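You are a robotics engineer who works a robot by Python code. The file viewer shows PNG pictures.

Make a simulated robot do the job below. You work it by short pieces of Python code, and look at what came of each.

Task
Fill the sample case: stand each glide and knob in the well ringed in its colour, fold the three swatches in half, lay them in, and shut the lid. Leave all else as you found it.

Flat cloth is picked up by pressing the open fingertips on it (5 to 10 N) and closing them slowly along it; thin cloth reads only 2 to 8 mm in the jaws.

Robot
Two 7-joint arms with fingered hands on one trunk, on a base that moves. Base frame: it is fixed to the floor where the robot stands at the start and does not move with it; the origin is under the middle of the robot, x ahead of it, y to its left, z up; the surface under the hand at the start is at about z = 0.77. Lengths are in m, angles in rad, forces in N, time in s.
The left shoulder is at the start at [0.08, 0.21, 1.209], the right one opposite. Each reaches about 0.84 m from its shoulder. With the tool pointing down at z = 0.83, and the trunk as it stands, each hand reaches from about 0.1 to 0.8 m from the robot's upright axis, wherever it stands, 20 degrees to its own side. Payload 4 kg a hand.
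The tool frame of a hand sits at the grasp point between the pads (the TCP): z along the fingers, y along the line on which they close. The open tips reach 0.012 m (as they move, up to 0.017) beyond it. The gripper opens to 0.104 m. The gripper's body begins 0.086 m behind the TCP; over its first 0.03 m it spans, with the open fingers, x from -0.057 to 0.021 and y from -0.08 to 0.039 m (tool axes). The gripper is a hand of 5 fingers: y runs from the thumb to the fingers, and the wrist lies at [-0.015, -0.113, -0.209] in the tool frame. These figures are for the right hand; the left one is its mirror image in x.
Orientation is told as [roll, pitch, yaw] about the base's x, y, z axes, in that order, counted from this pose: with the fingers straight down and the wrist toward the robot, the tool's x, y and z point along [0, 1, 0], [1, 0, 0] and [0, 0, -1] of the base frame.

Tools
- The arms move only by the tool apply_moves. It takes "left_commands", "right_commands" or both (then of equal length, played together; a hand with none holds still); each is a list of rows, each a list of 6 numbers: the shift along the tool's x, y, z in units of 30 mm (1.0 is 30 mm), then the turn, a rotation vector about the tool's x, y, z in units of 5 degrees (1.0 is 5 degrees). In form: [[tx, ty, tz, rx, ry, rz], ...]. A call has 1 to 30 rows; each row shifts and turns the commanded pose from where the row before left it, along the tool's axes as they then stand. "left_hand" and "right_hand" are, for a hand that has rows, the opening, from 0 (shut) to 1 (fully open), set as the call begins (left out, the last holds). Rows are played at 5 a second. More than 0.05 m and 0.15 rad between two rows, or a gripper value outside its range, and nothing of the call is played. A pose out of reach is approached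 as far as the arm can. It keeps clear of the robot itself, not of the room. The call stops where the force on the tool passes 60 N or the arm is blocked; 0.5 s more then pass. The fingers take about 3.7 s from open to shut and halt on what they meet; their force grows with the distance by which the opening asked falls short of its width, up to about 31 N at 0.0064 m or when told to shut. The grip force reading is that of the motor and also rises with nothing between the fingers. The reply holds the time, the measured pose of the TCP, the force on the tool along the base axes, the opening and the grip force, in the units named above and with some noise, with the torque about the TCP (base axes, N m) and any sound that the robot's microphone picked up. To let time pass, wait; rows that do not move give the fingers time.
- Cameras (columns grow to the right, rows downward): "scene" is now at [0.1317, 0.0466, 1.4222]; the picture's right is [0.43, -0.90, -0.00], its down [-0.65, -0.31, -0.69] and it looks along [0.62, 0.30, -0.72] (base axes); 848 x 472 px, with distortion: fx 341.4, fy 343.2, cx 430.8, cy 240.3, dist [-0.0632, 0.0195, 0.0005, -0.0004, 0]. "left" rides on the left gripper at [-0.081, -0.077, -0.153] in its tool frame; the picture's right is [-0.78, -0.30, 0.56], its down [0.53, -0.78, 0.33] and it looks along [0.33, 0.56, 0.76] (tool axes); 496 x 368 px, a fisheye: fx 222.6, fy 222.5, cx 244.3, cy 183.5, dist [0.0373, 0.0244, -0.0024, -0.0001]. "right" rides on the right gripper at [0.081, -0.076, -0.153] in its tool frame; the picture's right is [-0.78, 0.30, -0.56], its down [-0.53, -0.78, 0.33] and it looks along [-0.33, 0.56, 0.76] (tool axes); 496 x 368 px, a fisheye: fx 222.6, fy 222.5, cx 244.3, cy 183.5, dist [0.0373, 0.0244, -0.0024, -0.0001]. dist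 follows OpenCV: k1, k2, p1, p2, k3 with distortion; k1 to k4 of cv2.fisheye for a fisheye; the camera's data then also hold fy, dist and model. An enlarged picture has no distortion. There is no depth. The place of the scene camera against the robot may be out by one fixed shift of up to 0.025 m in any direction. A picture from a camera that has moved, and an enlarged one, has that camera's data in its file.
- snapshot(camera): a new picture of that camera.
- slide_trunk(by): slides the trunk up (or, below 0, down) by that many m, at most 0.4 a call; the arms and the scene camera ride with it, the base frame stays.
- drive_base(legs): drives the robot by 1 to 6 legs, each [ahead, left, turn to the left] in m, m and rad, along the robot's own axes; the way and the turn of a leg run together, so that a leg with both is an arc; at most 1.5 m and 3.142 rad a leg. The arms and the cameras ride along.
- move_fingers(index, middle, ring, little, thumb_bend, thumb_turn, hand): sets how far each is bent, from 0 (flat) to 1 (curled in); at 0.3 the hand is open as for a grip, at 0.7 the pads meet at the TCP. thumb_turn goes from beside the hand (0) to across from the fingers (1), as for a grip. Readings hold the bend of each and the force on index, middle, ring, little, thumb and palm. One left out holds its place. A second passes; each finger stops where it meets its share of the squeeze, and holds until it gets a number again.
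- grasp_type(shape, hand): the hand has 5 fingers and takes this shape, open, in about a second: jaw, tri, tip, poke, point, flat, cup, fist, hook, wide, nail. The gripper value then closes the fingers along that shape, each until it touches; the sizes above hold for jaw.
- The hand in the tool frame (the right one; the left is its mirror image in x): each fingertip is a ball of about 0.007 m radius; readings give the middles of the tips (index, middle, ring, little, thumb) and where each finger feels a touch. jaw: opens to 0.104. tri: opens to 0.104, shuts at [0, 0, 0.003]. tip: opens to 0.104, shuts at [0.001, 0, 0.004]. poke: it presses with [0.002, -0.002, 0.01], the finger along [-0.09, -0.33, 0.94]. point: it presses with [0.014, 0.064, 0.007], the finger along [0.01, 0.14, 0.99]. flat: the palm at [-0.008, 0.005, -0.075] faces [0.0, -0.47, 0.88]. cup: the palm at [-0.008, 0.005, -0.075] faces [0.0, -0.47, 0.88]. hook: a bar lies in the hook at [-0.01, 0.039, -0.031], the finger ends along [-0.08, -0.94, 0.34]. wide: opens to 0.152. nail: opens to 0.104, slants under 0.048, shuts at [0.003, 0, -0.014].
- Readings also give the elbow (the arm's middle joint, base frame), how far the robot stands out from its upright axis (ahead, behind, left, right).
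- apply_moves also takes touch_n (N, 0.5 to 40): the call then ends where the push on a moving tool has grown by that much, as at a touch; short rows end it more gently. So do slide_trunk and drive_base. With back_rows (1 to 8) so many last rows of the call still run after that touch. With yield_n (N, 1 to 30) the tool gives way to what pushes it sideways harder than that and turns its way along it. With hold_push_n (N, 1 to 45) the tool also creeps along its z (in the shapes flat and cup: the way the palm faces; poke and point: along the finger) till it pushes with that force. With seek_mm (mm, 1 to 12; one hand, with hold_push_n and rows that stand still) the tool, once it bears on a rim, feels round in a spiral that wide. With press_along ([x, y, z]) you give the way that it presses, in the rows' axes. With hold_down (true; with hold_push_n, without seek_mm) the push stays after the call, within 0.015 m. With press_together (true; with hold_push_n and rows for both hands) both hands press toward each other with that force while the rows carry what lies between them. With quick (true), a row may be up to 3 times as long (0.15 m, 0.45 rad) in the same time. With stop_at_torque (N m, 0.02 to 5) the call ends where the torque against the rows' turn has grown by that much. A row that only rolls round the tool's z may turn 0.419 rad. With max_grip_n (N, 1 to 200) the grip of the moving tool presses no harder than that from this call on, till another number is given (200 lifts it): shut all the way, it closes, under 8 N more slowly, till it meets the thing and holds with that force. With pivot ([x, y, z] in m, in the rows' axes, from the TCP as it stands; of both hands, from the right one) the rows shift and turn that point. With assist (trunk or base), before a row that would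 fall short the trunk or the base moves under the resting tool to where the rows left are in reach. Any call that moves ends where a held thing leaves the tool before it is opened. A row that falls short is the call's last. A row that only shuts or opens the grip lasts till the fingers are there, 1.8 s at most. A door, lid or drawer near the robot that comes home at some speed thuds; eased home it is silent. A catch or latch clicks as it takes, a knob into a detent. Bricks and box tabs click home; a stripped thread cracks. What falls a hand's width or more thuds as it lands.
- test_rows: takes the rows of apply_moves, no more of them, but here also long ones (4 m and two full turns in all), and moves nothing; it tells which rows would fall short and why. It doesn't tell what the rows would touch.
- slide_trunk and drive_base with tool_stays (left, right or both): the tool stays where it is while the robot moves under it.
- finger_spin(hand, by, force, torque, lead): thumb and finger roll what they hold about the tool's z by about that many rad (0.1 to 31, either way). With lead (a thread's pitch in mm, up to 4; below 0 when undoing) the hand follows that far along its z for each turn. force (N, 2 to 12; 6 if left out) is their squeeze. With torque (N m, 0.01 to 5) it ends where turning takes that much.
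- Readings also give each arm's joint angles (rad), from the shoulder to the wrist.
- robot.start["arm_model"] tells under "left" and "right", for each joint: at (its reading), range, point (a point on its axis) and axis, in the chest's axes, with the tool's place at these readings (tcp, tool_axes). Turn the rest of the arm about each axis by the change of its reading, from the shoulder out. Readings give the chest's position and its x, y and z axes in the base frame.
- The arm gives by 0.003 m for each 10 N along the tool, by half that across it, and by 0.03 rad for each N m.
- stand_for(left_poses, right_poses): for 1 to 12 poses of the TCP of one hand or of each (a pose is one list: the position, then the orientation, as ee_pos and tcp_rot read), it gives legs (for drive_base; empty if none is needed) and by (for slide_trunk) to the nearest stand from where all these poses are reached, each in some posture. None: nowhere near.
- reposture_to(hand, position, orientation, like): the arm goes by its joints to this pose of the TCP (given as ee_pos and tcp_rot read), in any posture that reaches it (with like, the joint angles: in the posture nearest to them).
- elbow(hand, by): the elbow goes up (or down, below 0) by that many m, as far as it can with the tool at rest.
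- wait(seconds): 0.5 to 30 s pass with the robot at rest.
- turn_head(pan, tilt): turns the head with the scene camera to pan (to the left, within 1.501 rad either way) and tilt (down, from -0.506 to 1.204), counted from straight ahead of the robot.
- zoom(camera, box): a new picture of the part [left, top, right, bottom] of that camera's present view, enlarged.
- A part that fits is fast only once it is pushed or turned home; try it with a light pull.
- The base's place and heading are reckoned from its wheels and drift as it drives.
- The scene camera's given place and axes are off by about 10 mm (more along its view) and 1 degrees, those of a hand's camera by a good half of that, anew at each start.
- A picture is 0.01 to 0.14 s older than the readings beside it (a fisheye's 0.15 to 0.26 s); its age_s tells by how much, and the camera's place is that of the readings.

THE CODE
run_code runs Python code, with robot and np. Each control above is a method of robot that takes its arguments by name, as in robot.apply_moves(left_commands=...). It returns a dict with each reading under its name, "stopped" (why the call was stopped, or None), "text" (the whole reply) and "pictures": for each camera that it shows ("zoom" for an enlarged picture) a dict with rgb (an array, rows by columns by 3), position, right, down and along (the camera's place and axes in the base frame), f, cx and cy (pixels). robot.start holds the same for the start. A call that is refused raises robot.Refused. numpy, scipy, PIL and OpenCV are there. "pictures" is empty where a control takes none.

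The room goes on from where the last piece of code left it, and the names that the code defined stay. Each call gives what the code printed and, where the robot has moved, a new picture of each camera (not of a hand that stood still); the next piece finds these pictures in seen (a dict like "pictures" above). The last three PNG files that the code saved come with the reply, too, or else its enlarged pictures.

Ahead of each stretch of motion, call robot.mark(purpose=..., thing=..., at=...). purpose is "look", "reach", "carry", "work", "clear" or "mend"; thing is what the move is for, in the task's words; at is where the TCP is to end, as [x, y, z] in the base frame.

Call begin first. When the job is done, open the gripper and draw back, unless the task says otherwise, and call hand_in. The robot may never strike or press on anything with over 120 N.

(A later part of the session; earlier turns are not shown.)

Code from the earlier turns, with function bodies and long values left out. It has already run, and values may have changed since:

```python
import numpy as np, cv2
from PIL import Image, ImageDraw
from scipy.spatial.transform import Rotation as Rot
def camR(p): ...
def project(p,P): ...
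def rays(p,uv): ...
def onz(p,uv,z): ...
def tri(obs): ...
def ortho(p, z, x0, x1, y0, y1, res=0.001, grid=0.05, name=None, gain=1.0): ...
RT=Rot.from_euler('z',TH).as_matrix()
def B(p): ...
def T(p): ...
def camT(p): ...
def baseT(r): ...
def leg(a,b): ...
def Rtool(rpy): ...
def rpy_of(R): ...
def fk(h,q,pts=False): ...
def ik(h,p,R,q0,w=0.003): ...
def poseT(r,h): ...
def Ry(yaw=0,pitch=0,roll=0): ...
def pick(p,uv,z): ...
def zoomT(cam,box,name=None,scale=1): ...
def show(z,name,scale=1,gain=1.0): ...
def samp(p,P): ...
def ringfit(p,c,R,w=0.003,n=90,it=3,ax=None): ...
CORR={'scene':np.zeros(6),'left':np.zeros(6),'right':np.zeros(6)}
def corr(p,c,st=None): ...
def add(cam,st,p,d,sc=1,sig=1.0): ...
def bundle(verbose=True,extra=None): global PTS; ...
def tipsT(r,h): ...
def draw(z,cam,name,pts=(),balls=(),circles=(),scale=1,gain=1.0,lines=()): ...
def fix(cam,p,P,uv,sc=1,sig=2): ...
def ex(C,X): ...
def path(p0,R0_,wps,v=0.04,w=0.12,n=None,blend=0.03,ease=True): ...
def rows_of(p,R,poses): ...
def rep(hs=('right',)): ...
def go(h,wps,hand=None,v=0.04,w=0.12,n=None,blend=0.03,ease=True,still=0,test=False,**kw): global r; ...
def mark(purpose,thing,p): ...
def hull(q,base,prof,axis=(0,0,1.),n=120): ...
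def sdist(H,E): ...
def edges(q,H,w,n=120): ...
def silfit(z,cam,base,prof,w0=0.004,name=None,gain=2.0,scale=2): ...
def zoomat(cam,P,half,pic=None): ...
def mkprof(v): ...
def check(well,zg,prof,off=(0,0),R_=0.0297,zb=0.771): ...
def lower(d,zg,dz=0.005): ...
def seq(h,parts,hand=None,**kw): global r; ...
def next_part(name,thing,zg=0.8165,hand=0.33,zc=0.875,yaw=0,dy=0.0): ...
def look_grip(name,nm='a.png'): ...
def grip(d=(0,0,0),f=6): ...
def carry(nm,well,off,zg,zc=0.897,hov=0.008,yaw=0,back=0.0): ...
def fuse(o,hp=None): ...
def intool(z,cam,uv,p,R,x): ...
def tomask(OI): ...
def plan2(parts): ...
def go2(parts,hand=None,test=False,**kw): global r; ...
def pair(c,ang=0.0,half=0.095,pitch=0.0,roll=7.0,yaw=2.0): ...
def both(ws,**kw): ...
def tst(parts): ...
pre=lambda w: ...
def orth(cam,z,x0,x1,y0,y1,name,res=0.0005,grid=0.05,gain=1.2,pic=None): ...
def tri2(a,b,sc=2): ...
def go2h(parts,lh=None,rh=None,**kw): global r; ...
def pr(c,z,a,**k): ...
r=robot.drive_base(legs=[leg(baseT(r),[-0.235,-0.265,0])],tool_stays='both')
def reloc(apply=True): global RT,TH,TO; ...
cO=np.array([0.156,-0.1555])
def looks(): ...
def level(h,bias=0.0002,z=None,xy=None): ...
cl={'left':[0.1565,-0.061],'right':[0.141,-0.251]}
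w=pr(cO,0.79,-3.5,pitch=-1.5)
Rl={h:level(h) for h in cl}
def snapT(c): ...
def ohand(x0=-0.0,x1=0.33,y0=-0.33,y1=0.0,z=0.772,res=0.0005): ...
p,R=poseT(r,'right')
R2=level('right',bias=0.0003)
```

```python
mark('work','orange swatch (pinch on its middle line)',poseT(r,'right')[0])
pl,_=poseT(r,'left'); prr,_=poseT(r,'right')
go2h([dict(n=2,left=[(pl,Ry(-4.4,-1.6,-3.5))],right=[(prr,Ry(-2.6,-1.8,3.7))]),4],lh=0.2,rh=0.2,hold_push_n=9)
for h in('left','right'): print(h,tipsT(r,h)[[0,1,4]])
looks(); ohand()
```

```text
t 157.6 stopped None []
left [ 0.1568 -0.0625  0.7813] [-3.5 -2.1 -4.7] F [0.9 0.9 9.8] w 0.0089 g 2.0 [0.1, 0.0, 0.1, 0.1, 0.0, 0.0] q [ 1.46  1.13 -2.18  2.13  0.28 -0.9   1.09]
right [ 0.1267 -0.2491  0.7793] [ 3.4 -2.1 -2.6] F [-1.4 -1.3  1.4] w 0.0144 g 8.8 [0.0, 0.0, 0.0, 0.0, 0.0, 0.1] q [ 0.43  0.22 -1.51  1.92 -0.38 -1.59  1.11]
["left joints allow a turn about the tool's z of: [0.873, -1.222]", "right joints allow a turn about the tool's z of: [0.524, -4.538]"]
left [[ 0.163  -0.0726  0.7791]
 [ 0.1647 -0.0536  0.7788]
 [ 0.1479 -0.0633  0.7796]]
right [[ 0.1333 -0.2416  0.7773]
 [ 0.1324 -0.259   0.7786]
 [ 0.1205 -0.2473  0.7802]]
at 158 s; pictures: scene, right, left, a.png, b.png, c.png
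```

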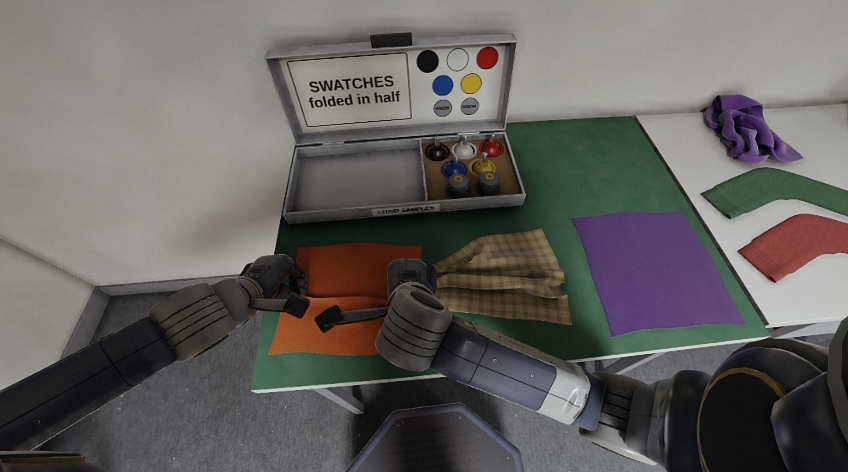

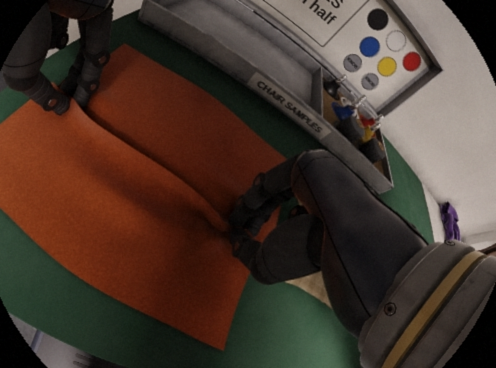

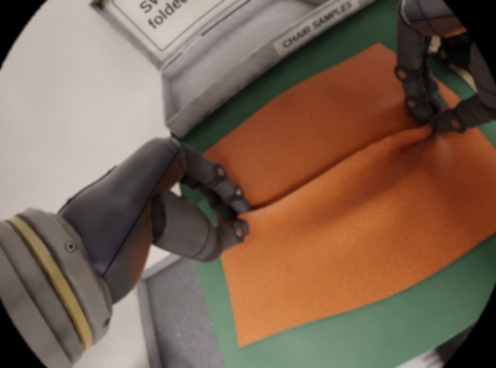

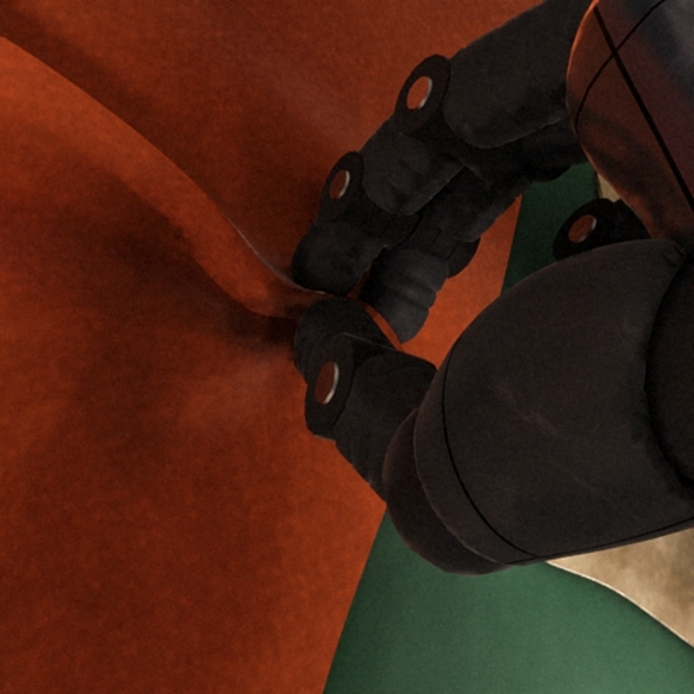

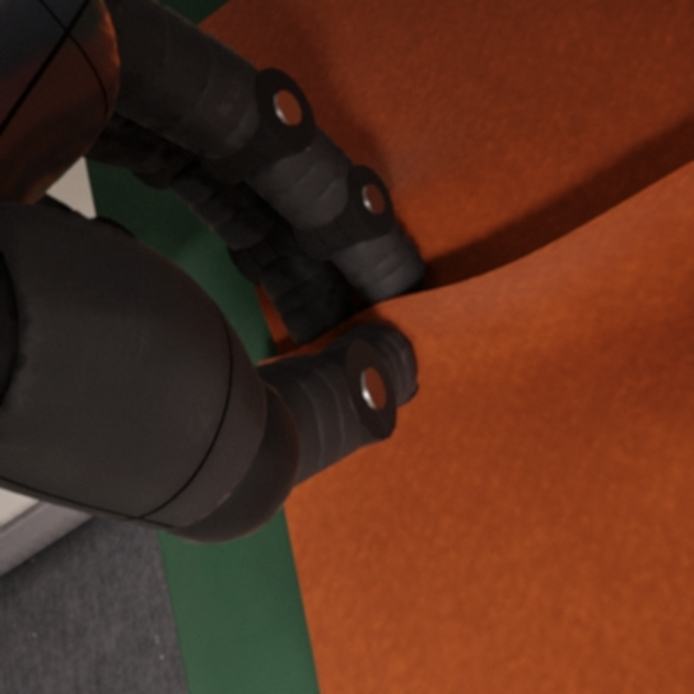

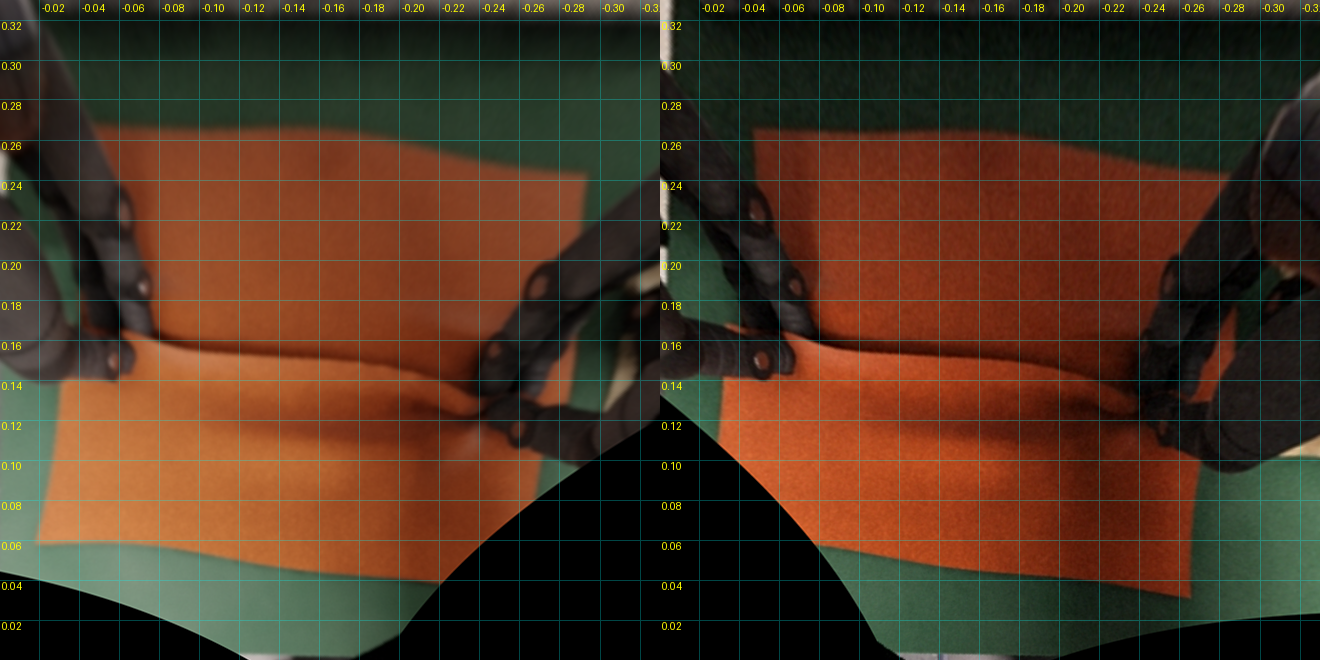

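```python
go2h([5],lh=0,rh=0,hold_push_n=4,max_grip_n=200)
print(r['left_fingertips'],r['right_fingertips'])
```

```text
t 159.6 stopped None []
left [ 0.1558 -0.0625  0.7821] [-3.6 -1.9 -4.6] F [-2.2 -0.1  5.9] w 0.0 g 30.9 [0.0, 0.0, 0.0, 0.0, 0.1, 0.0] q [ 1.46  1.13 -2.18  2.13  0.3  -0.9   1.08]
right [ 0.1278 -0.2492  0.7821] [ 3.6 -2.4 -2.7] F [ 1.8 -0.3  6.1] w 0.0 g 30.7 [0.0, 0.0, 0.1, 0.0, 0.0, 0.0] q [ 0.42  0.22 -1.5   1.92 -0.38 -1.59  1.11]
["left joints allow a turn about the tool's z of: [0.698, -1.222]", "right joints allow a turn about the tool's z of: [0.524, -4.538]"]
[[-0.0083, 0.0033, 0.0048], [0.0096, 0.003, 0.0023], [0.026, -0.0042, -0.0654], [0.0372, -0.0049, -0.07], [0.0006, -0.0079, 0.0004]] [[0.0085, 0.0025, 0.0052], [-0.0086, 0.0014, 0.0034], [-0.0258, -0.0043, -0.0649], [-0.0372, -0.005, -0.0689], [0.0009, -0.0085, 0.0001]]
at 160 s; pictures: scene, right, left
```

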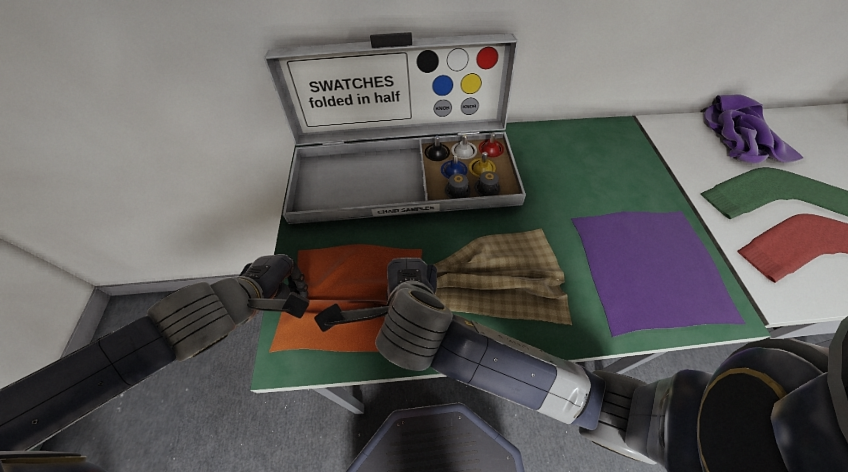

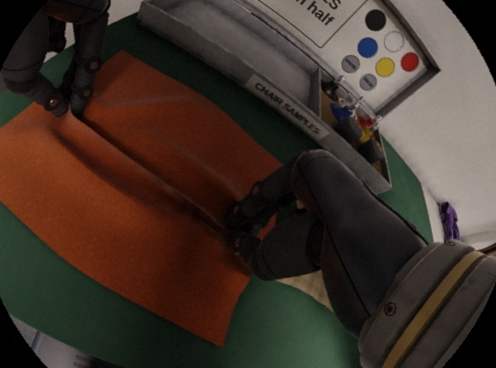

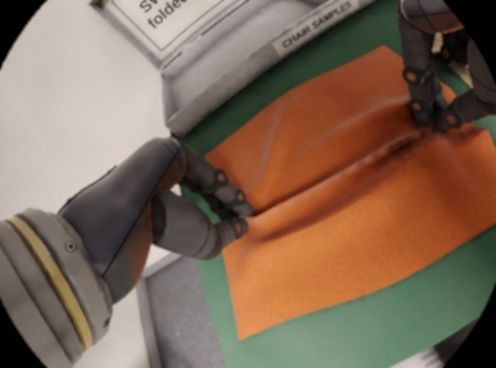

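```python
c0=np.array([0.1418,-0.1558])
k=dict(half=0.0925,roll=4.5,pitch=-2)
ws=[pr(c0,0.815,-8.0,**k),pr(c0+[0.004,0],0.87,-6,**k),pr(c0+[0.03,-0.004],0.925,-3,**k)]
parts=[both(ws,v=0.018,blend=0.015),1]; tst(parts)
mark('work','orange swatch (lift so it folds in half)',ws[-1]['right'][0])
go2h(parts)
show(zoomT('right',[0,40,330,368]),'a.png',1.5,1.5); show(zoomT('left',[166,40,496,368]),'b.png',1.5,1.0)
zoomT('scene',[200,200,480,400],'c.png');
```

```text
['every row is in reach']
t 162.4 stopped None []
left [ 0.1763 -0.0666  0.9235] [-4.3 -2.  -3.8] F [ 0.7  0.  -1.2] w 0.0 g 31.2 [0.0, 0.1, 0.0, 0.1, 0.0, 0.0] q [ 1.31  1.5  -1.68  2.29  0.89 -1.1   1.09]
right [ 0.1661 -0.2514  0.9219] [ 4.1 -1.8 -1.8] F [-1.5 -2.2 -1.4] w 0.0 g 30.8 [0.0, 0.0, 0.0, 0.0, 0.0, 0.0] q [ 0.05  0.77 -1.09  2.04  0.13 -2.01  1.18]
["left joints allow a turn about the tool's z of: [3.84, -1.745]", "right joints allow a turn about the tool's z of: [0.0, -4.363]"]
at 163 s; pictures: scene, right, left, a.png, b.png, c.png
```

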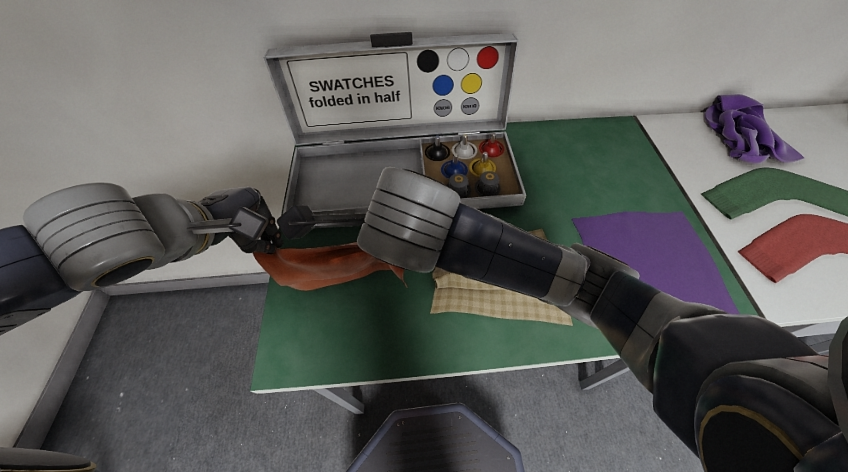

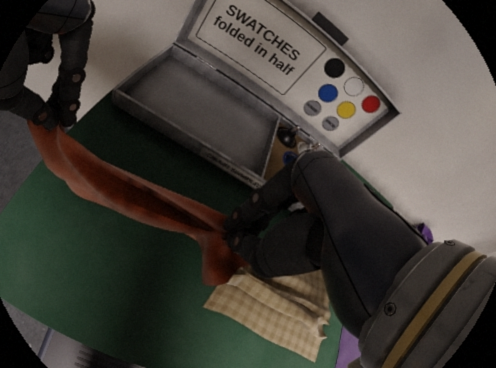

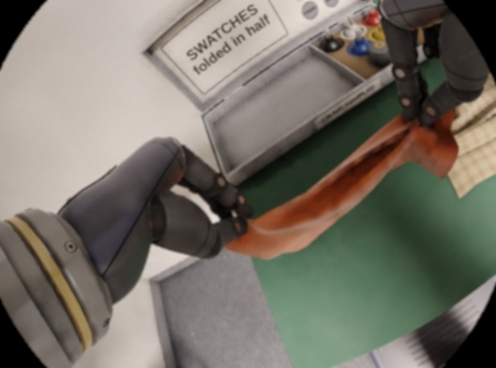

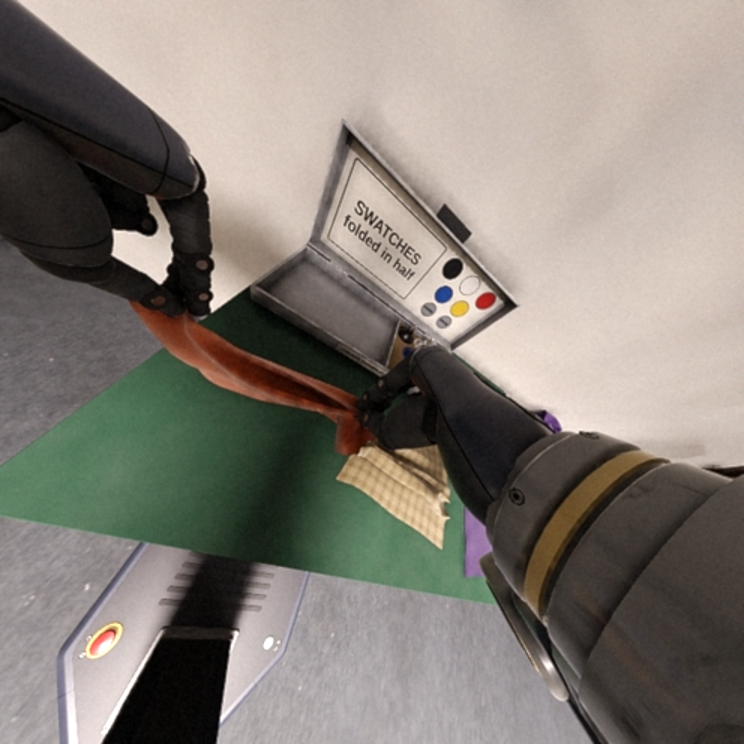

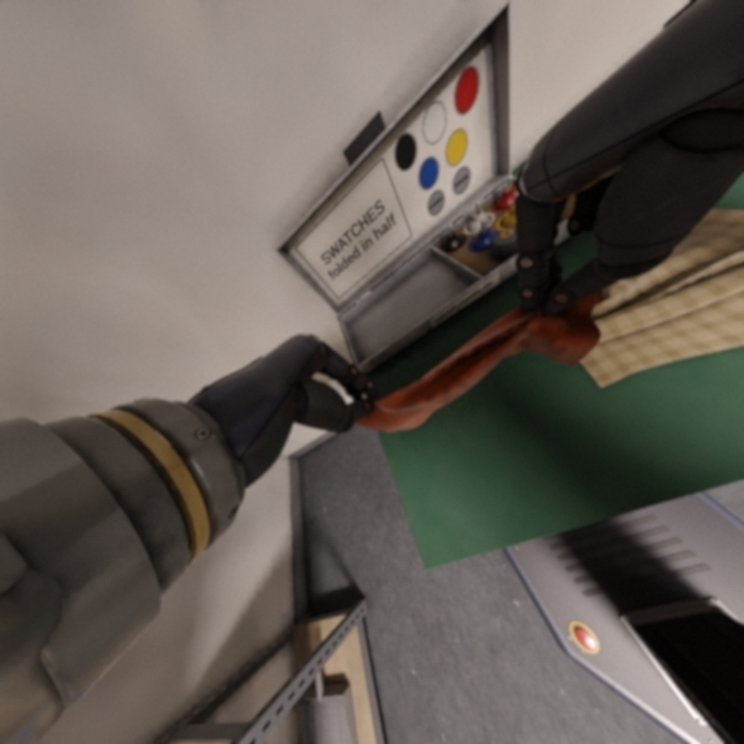

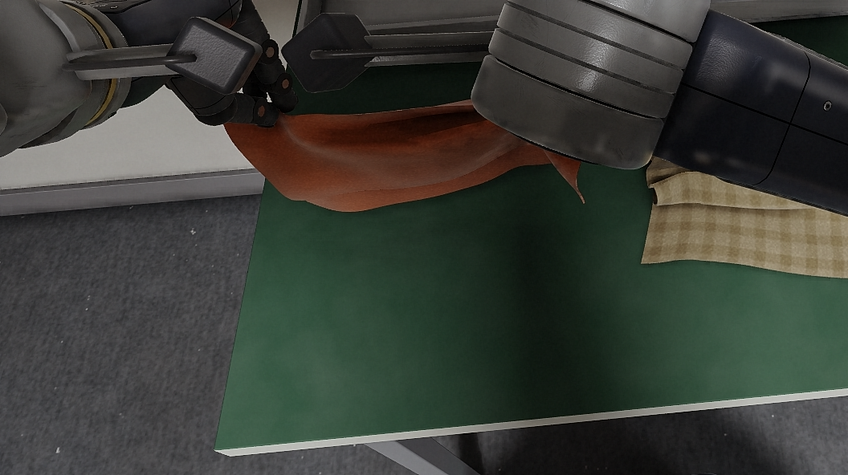

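```python
yb=-0.173; k=dict(half=0.0935,roll=4.5,pitch=-2)
ws=[pr([0.29,yb],0.908,-1,**k),pr([0.395,yb],0.852,-1,**k),pr([0.44,yb],0.803,-1,**k),pr([0.47,yb],0.794,-1,**k)]
parts=[both(ws,v=0.02,blend=0.02),1]; tst(parts)
mark('carry','orange swatch',ws[-1]['right'][0])
go2h(parts)
show(zoomT('right',[20,80,300,360]),'a.png',1.6,1.7); show(zoomT('left',[200,80,480,360]),'b.png',1.6,1.1)
zoomT('scene',[270,120,450,230],'c.png');
```

```text
['every row is in reach']
t 169.6 stopped None []
left [ 0.4727 -0.0805  0.7949] [-4.6 -2.1 -2.1] F [-0.6 -0.8 -0.2] w 0.0 g 31.0 [0.1, 0.0, 0.1, 0.0, 0.1, 0.0] q [ 0.5   1.28 -1.66  0.89  1.09 -0.68  0.58]
right [ 0.4687 -0.2663  0.7932] [ 4.8 -2.  -0.2] F [-0.9  1.1 -0.1] w 0.0 g 31.0 [0.1, 0.1, 0.0, 0.0, 0.0, 0.0] q [-0.07  1.04 -0.9   0.7   0.36 -0.95  0.76]
["left joints allow a turn about the tool's z of: [0.175, -1.222]", "right joints allow a turn about the tool's z of: [0.698, -1.047]"]
at 170 s; pictures: scene, right, left, a.png, b.png, c.png
```

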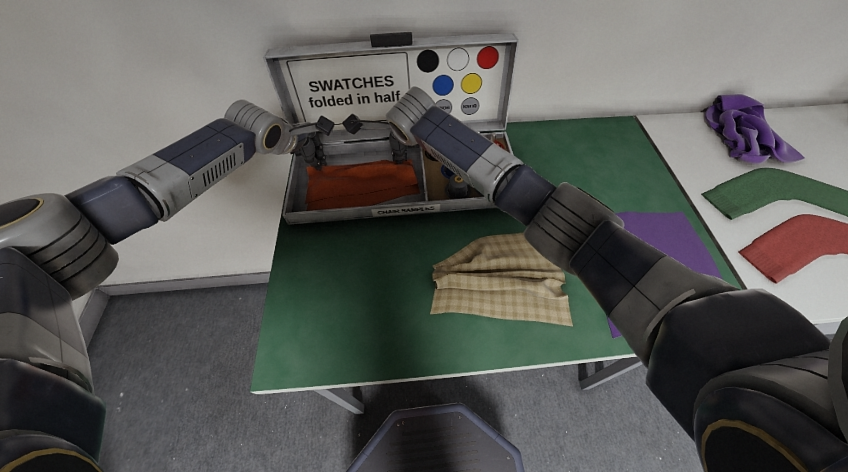

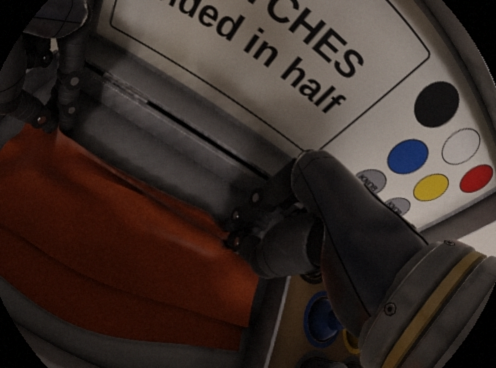

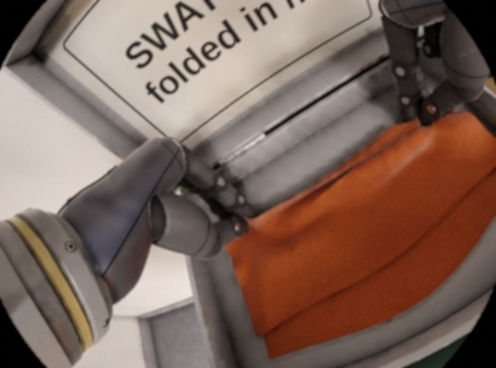

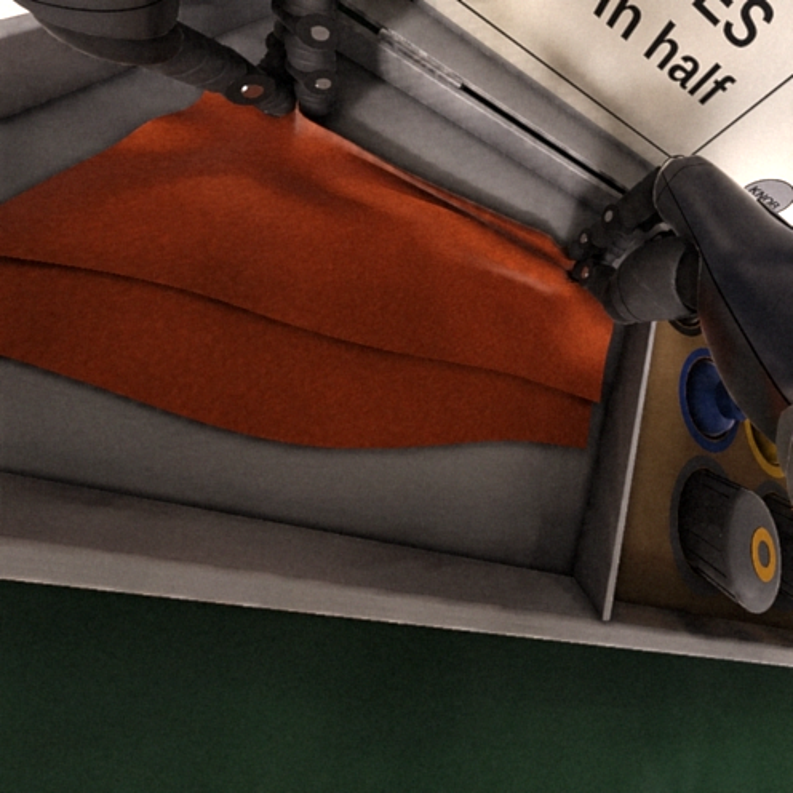

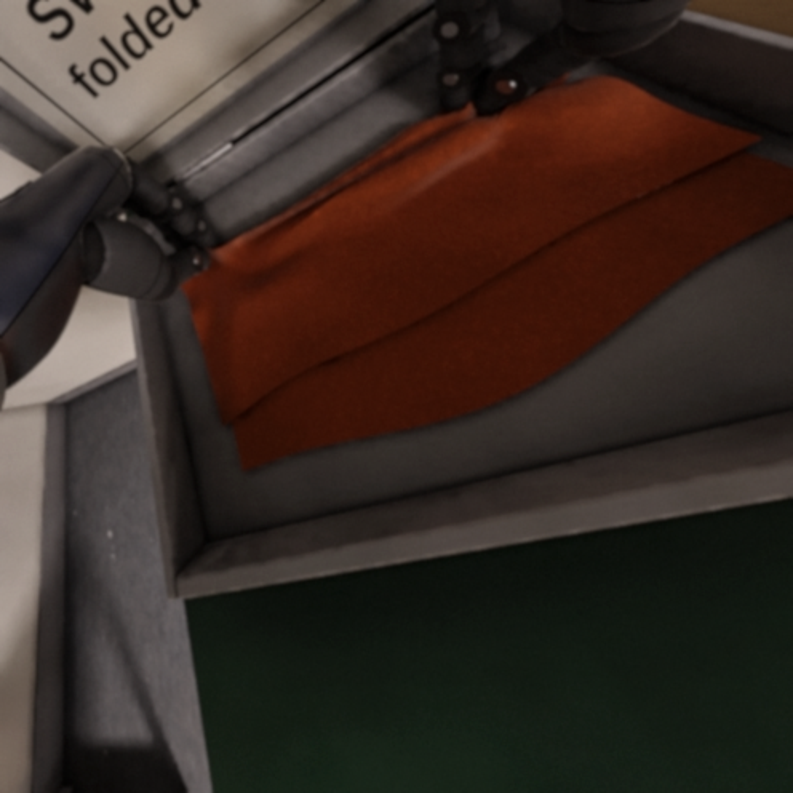

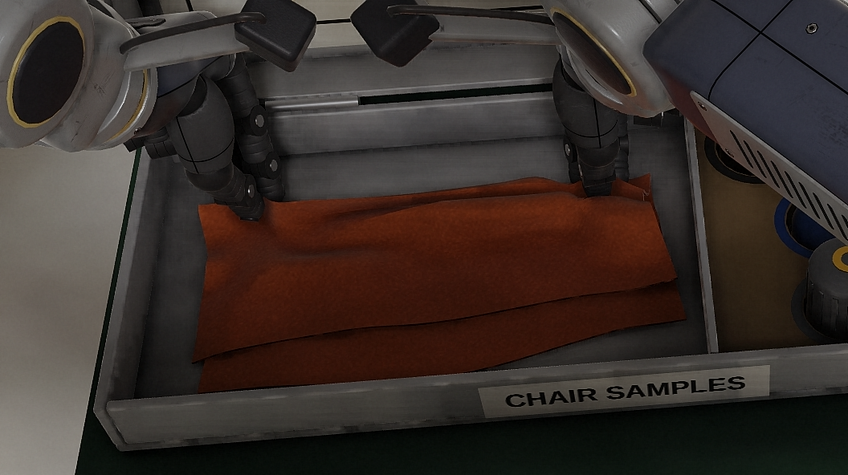

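```python
ohand(0.31,0.54,-0.33,0.0,z=0.779)
orth('scene',0.779,0.31,0.54,-0.33,0.0,'b.png',res=0.0004,grid=0.02,gain=1.8);
```

```text
at 170 s; pictures: c.png, b.png
```

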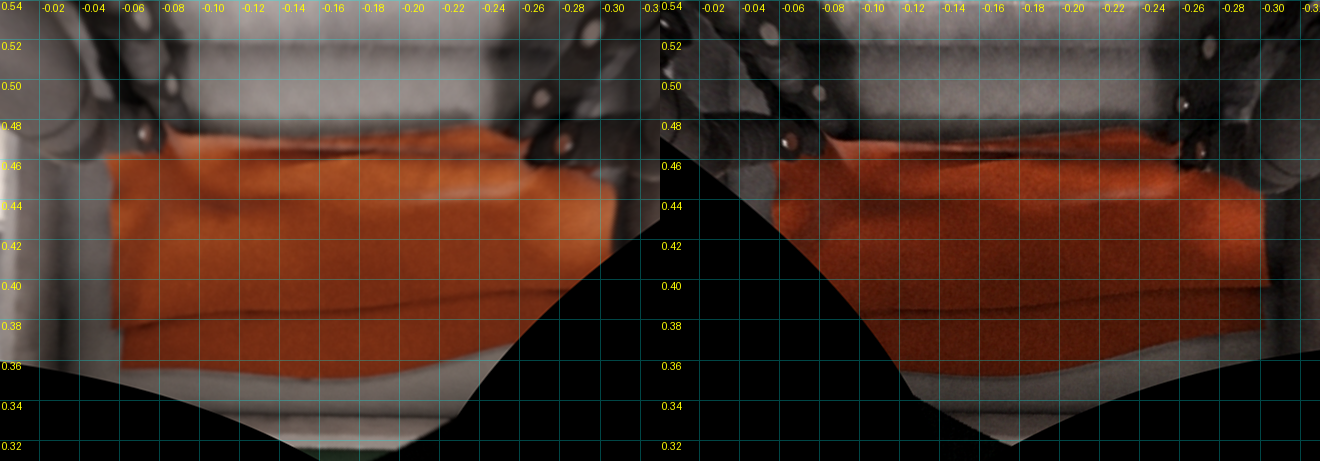

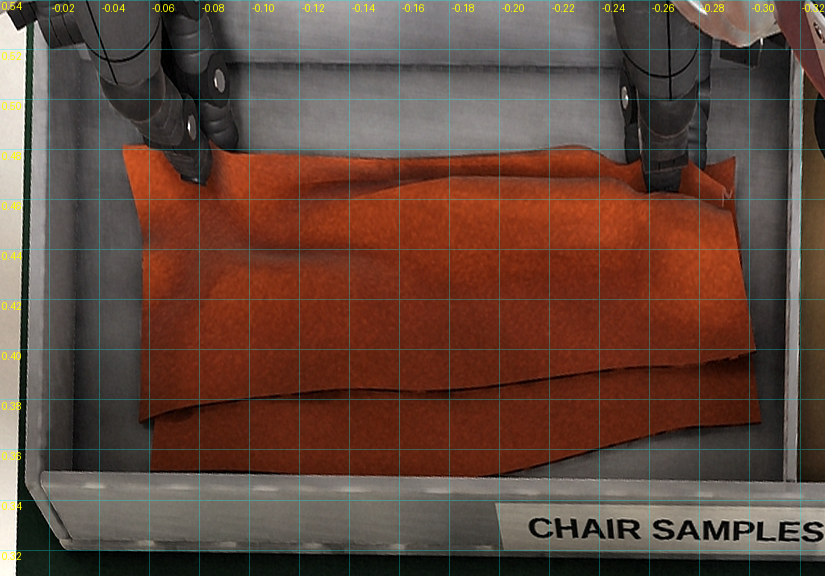

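```python
pl,Rl_=poseT(r,'left'); prr,Rr_=poseT(r,'right')
mark('clear','orange swatch',[0.42,-0.262,0.825])
go2h([3,dict(left=[(pl+[0.002,0,0.036],None),([0.41,-0.081,0.83],None),([0.409,-0.081,0.812],None)],right=[(prr+[0.002,0,0.036],None),([0.425,-0.266,0.83],None),([0.424,-0.266,0.812],None)],v=0.018,blend=0.012)],lh=0.2,rh=0.2)
ohand(0.31,0.54,-0.33,0.0,z=0.779)
zoomT('scene',[270,120,450,230],'b.png');
```

```text
t 173.1 stopped None []
left [ 0.4085 -0.0807  0.812 ] [-4.5 -2.2 -2.1] F [-0.   0.7  1.5] w 0.0202 g 0.1 [0.1, 0.1, 0.0, 0.0, 0.1, 0.1] q [ 0.7   1.3  -1.73  1.28  0.91 -0.77  0.84]
right [ 0.424  -0.2668  0.8121] [ 4.7 -2.  -0.2] F [-0.2 -1.6 -0.1] w 0.0222 g 0.2 [0.0, 0.0, 0.0, 0.0, 0.1, 0.1] q [ 0.04  0.95 -0.94  1.02  0.3  -1.12  0.84]
["left joints allow a turn about the tool's z of: [0.349, -1.92]", "right joints allow a turn about the tool's z of: [1.047, -1.396]"]
at 173 s; pictures: scene, right, left, c.png, b.png
```

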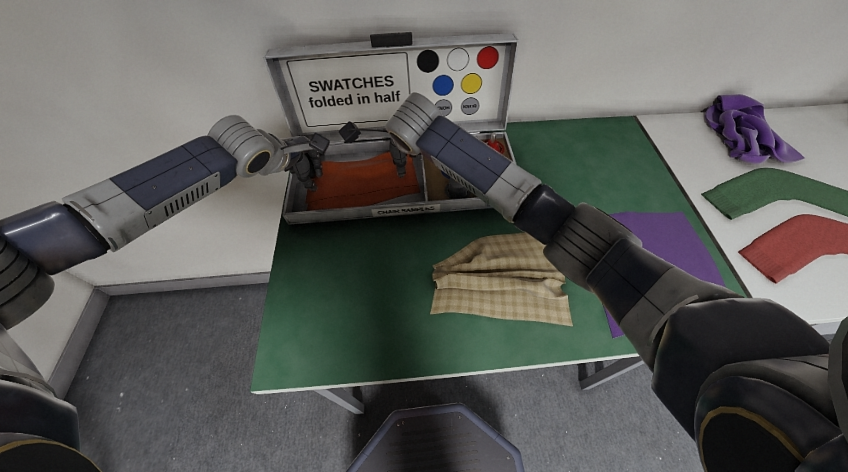

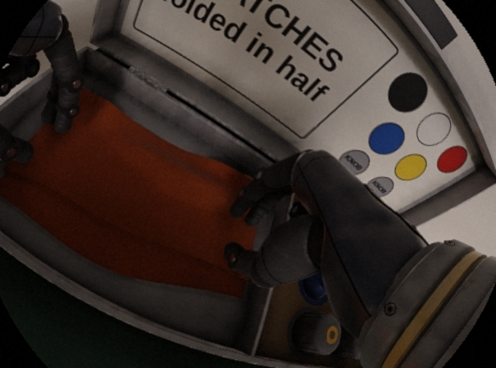

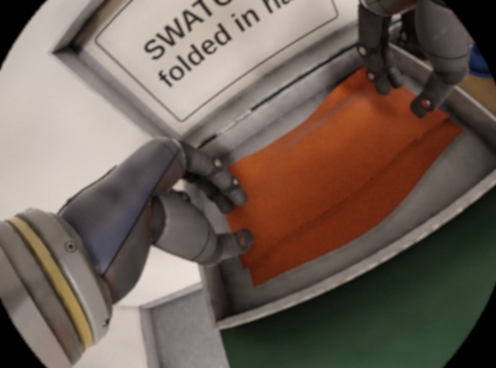

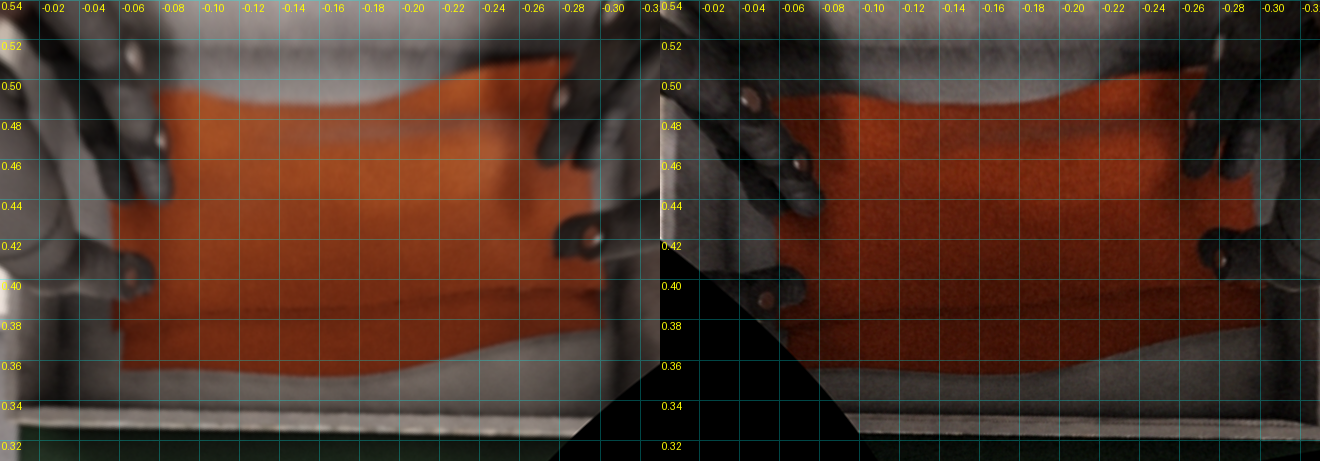

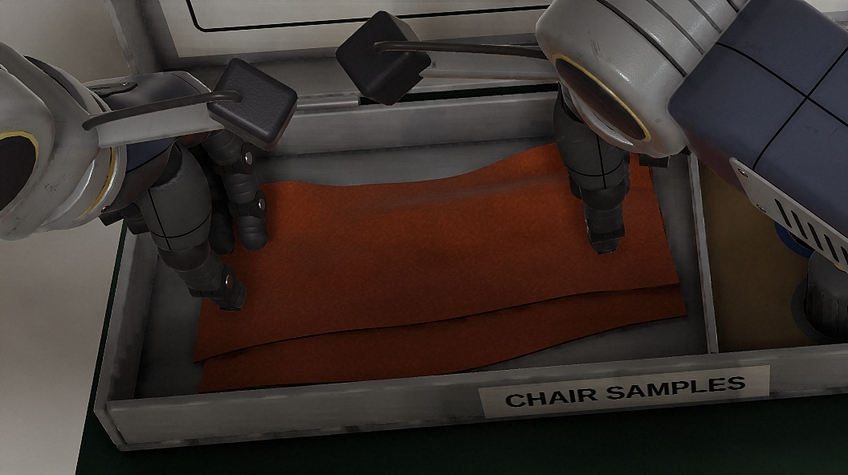

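```python
pl,Rl_=poseT(r,'left'); prr,Rr_=poseT(r,'right')
mark('work','orange swatch (even up the fold)',[prr[0]-0.023,prr[1],0.79])
go2h([dict(left=[([pl[0],pl[1],0.7935],None)],right=[([prr[0],prr[1],0.7935],None)],n=3),4],hold_push_n=3.5)
pl,Rl_=poseT(r,'left'); prr,Rr_=poseT(r,'right')
go2h([dict(left=[(pl+[-0.023,0,0],None)],right=[(prr+[-0.023,0,0],None)],n=6,ease=False)],hold_push_n=3.5)
ohand(0.31,0.54,-0.33,0.0,z=0.779)
zoomT('scene',[270,120,450,230],'b.png');
```

```text
t 174.9 stopped None []
left [ 0.408  -0.0805  0.7952] [-4.5 -2.2 -2.1] F [0.6 0.3 0.3] w 0.0202 g 0.0 [0.0, 0.1, 0.0, 0.0, 0.0, 0.1] q [ 0.69  1.27 -1.74  1.25  0.88 -0.74  0.84]
right [ 0.4239 -0.2661  0.7901] [ 4.7 -2.  -0.1] F [-3.4 -2.6  5. ] w 0.0191 g 0.1 [0.0, 0.0, 0.1, 0.0, 0.1, 0.0] q [ 0.03  0.92 -0.94  0.97  0.28 -1.07  0.84]
["left joints allow a turn about the tool's z of: [0.349, -1.92]", "right joints allow a turn about the tool's z of: [1.047, -1.396]"]
t 176.6 stopped None []
left [ 0.3867 -0.0814  0.7897] [-4.5 -2.5 -2.2] F [2.3 0.5 4.2] w 0.0209 g 0.1 [0.0, 0.0, 0.1, 0.0, 0.0, 0.0] q [ 0.75  1.24 -1.75  1.35  0.8  -0.76  0.9 ]
right [ 0.4019 -0.2655  0.7896] [ 4.8 -2.3 -0.2] F [ 0.4 -3.4  3.6] w 0.0215 g 0.0 [0.0, 0.0, 0.1, 0.0, 0.1, 0.0] q [ 0.06  0.86 -0.96  1.09  0.23 -1.12  0.87]
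["left joints allow a turn about the tool's z of: [0.349, -2.094]", "right joints allow a turn about the tool's z of: [1.222, -1.571]"]
at 177 s; pictures: scene, right, left, c.png, b.png
```

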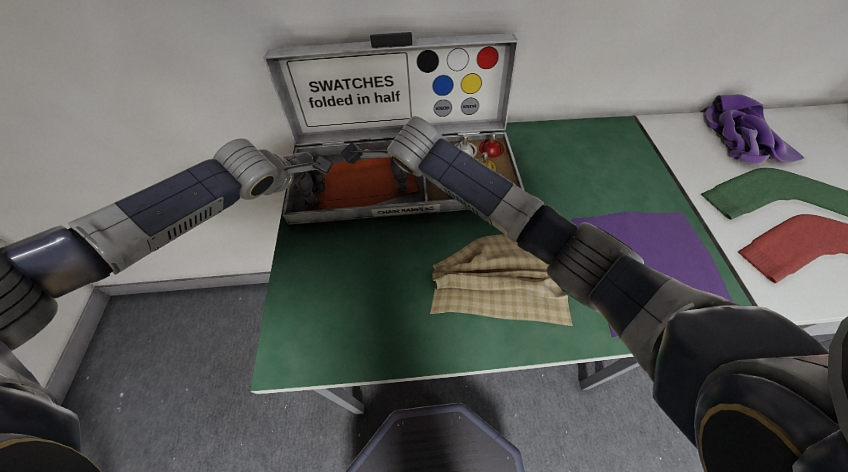

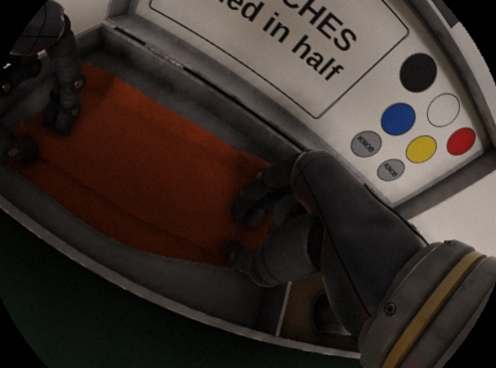

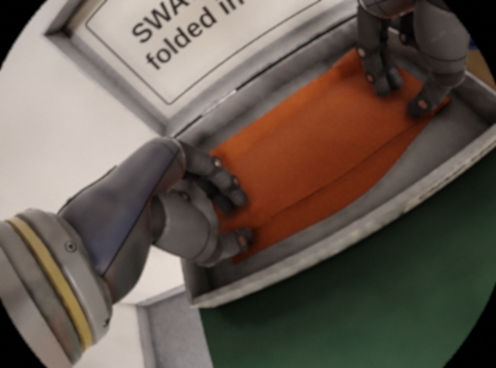

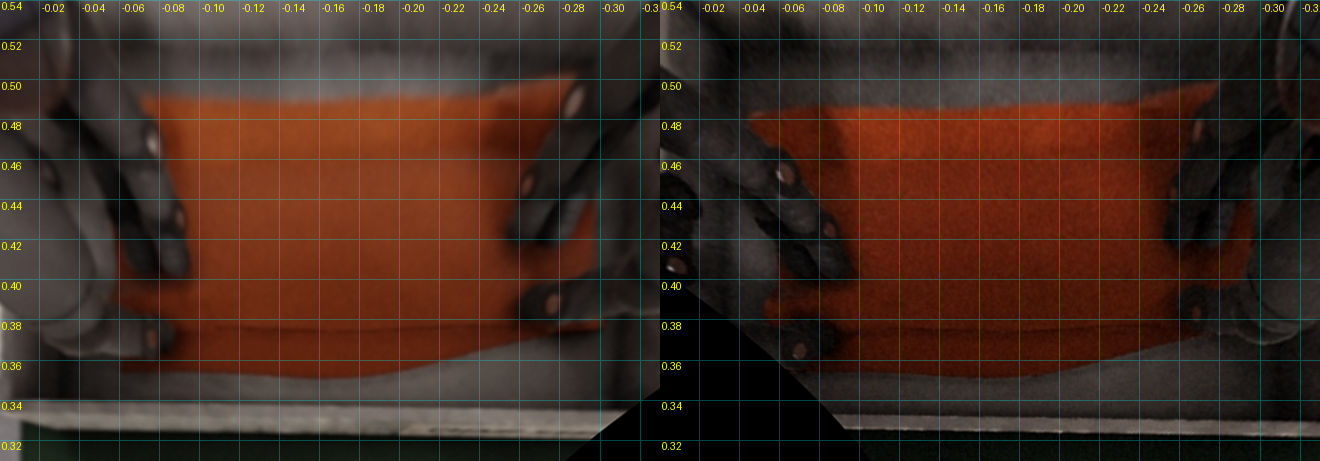

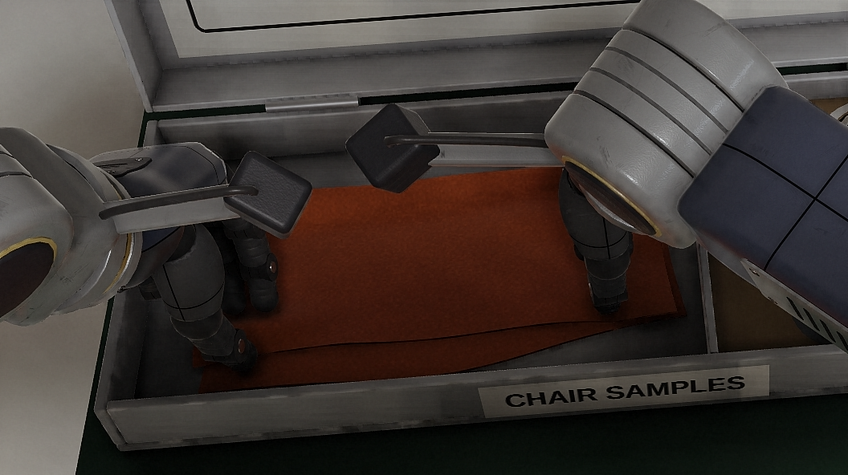

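```python
pl,Rl_=poseT(r,'left')
mark('work','orange swatch (even up the fold)',pl+[-0.012,0,0])
go('left',[(pl+[-0.013,0,0],Ry(-2.2,3.0,-4.5))],hand=0.06,n=5,ease=False,still=1,hold_push_n=3.5)
ohand(0.31,0.54,-0.33,0.0,z=0.779)
zoomT('scene',[270,120,450,230],'b.png');
```

```text
t 178.3 stopped None []
left [ 0.3729 -0.0813  0.7893] [-4.5  3.3 -2.2] F [0.5 0.3 3.8] w 0.0054 g 3.4 [0.0, 0.0, 0.0, 0.1, 0.0, 0.0] q [ 0.74  1.27 -1.74  1.33  0.94 -0.84  0.82]
["left joints allow a turn about the tool's z of: [1.571, -1.92]"]
at 179 s; pictures: scene, right, left, c.png, b.png
```

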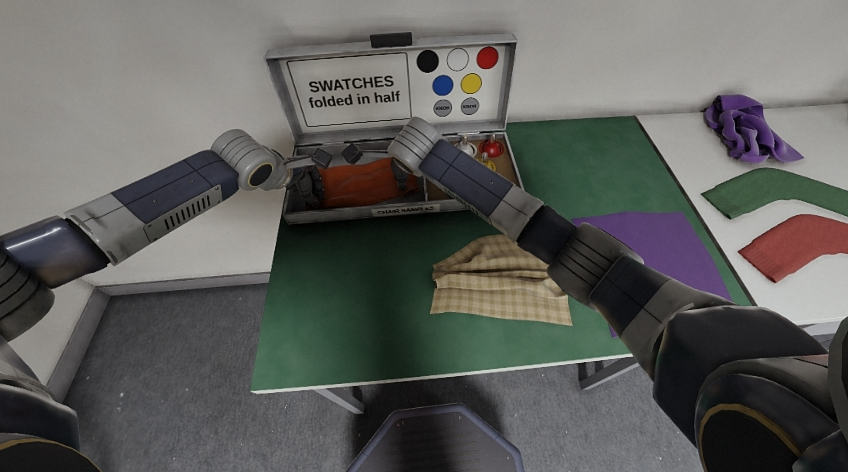

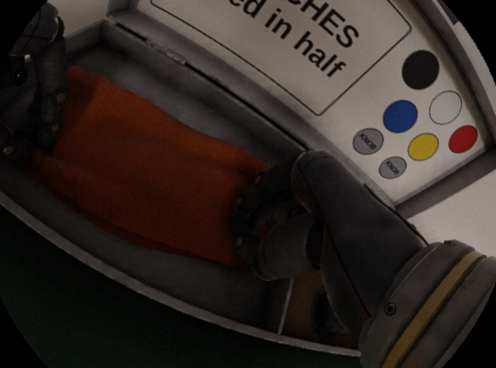

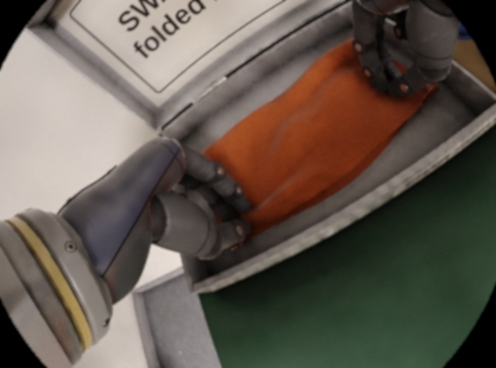

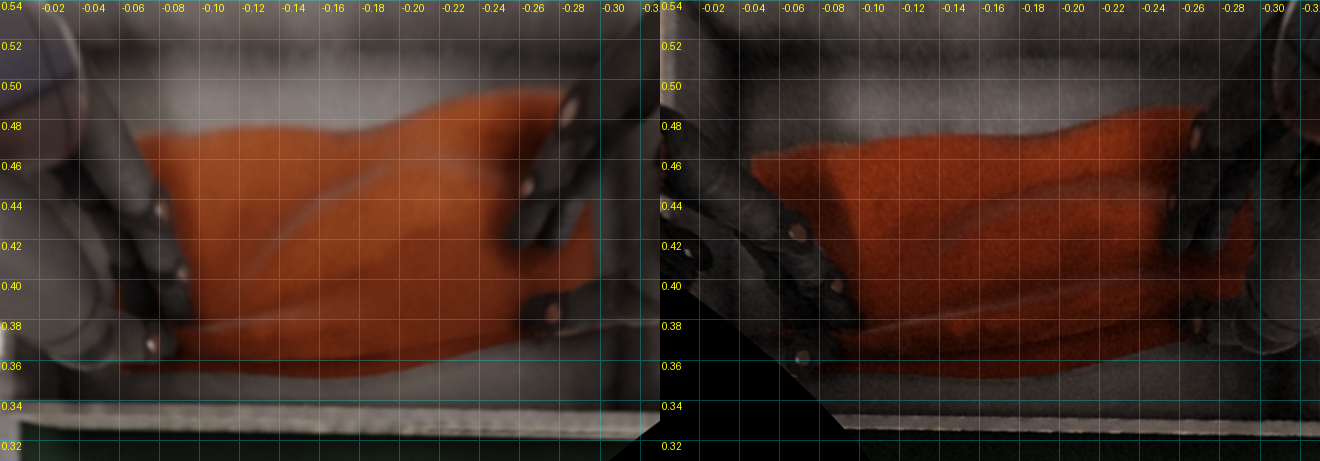

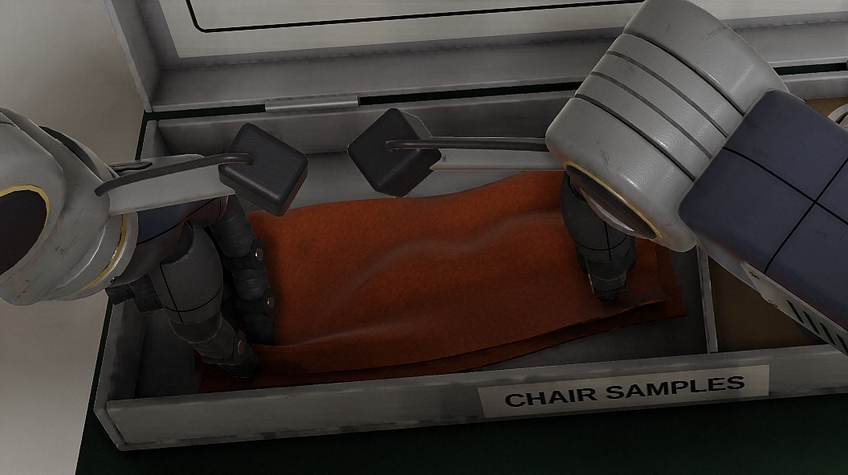

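```python
pl,Rl_=poseT(r,'left'); prr,Rr_=poseT(r,'right')
hv=pr([0.21,-0.425],0.85,0,pitch=0)
parts=[dict(left=[(pl+[0,0,0.005],None)],right=[(prr+[0,0,0.005],None)],n=2,ease=False),
 dict(left=[(pl+[0,0,0.06],None),([0.30,-0.17,0.868],None),hv['left']],right=[(prr+[0,0,0.06],None),([0.30,-0.358,0.868],None),hv['right']],v=0.032)]
tst(parts)
mark('mend','plaid swatch (draw it flat)',hv['right'][0])
go2h(parts,lh=0.17,rh=0.17)
zoomT('scene',[270,120,450,230],'a.png')
orth('scene',0.773,0.0,0.32,-0.60,-0.26,'b.png',res=0.0005,grid=0.02,gain=1.5)
ohand(0.0,0.32,-0.60,-0.26,z=0.773)
```

```text
['every row is in reach']
t 180.3 stopped stopped in row 4 (right hand): the held thing left the tool; the commanded pose is now the measured one []
left [ 0.3723 -0.0812  0.7985] [-4.5  3.4 -2.2] F [-0.4  0.   0.3] w 0.0189 g 0.1 [0.0, 0.0, 0.0, 0.1, 0.0, 0.0] q [ 0.74  1.28 -1.73  1.35  0.95 -0.86  0.82]
right [ 0.4008 -0.2663  0.7986] [ 4.7 -2.1 -0.2] F [-3.2 -3.8 -1.8] w 0.0153 g 0.0 [0.0, 0.0, 0.0, 0.1, 0.0, 0.0] q [ 0.07  0.87 -0.96  1.11  0.24 -1.15  0.87]
["left joints allow a turn about the tool's z of: [1.571, -1.92]", "right joints allow a turn about the tool's z of: [1.222, -1.571]", 'stopped in row 4 (right hand): the held thing left the tool; the commanded pose is now the measured one']
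at 180 s; pictures: scene, right, left, a.png, b.png, c.png
```

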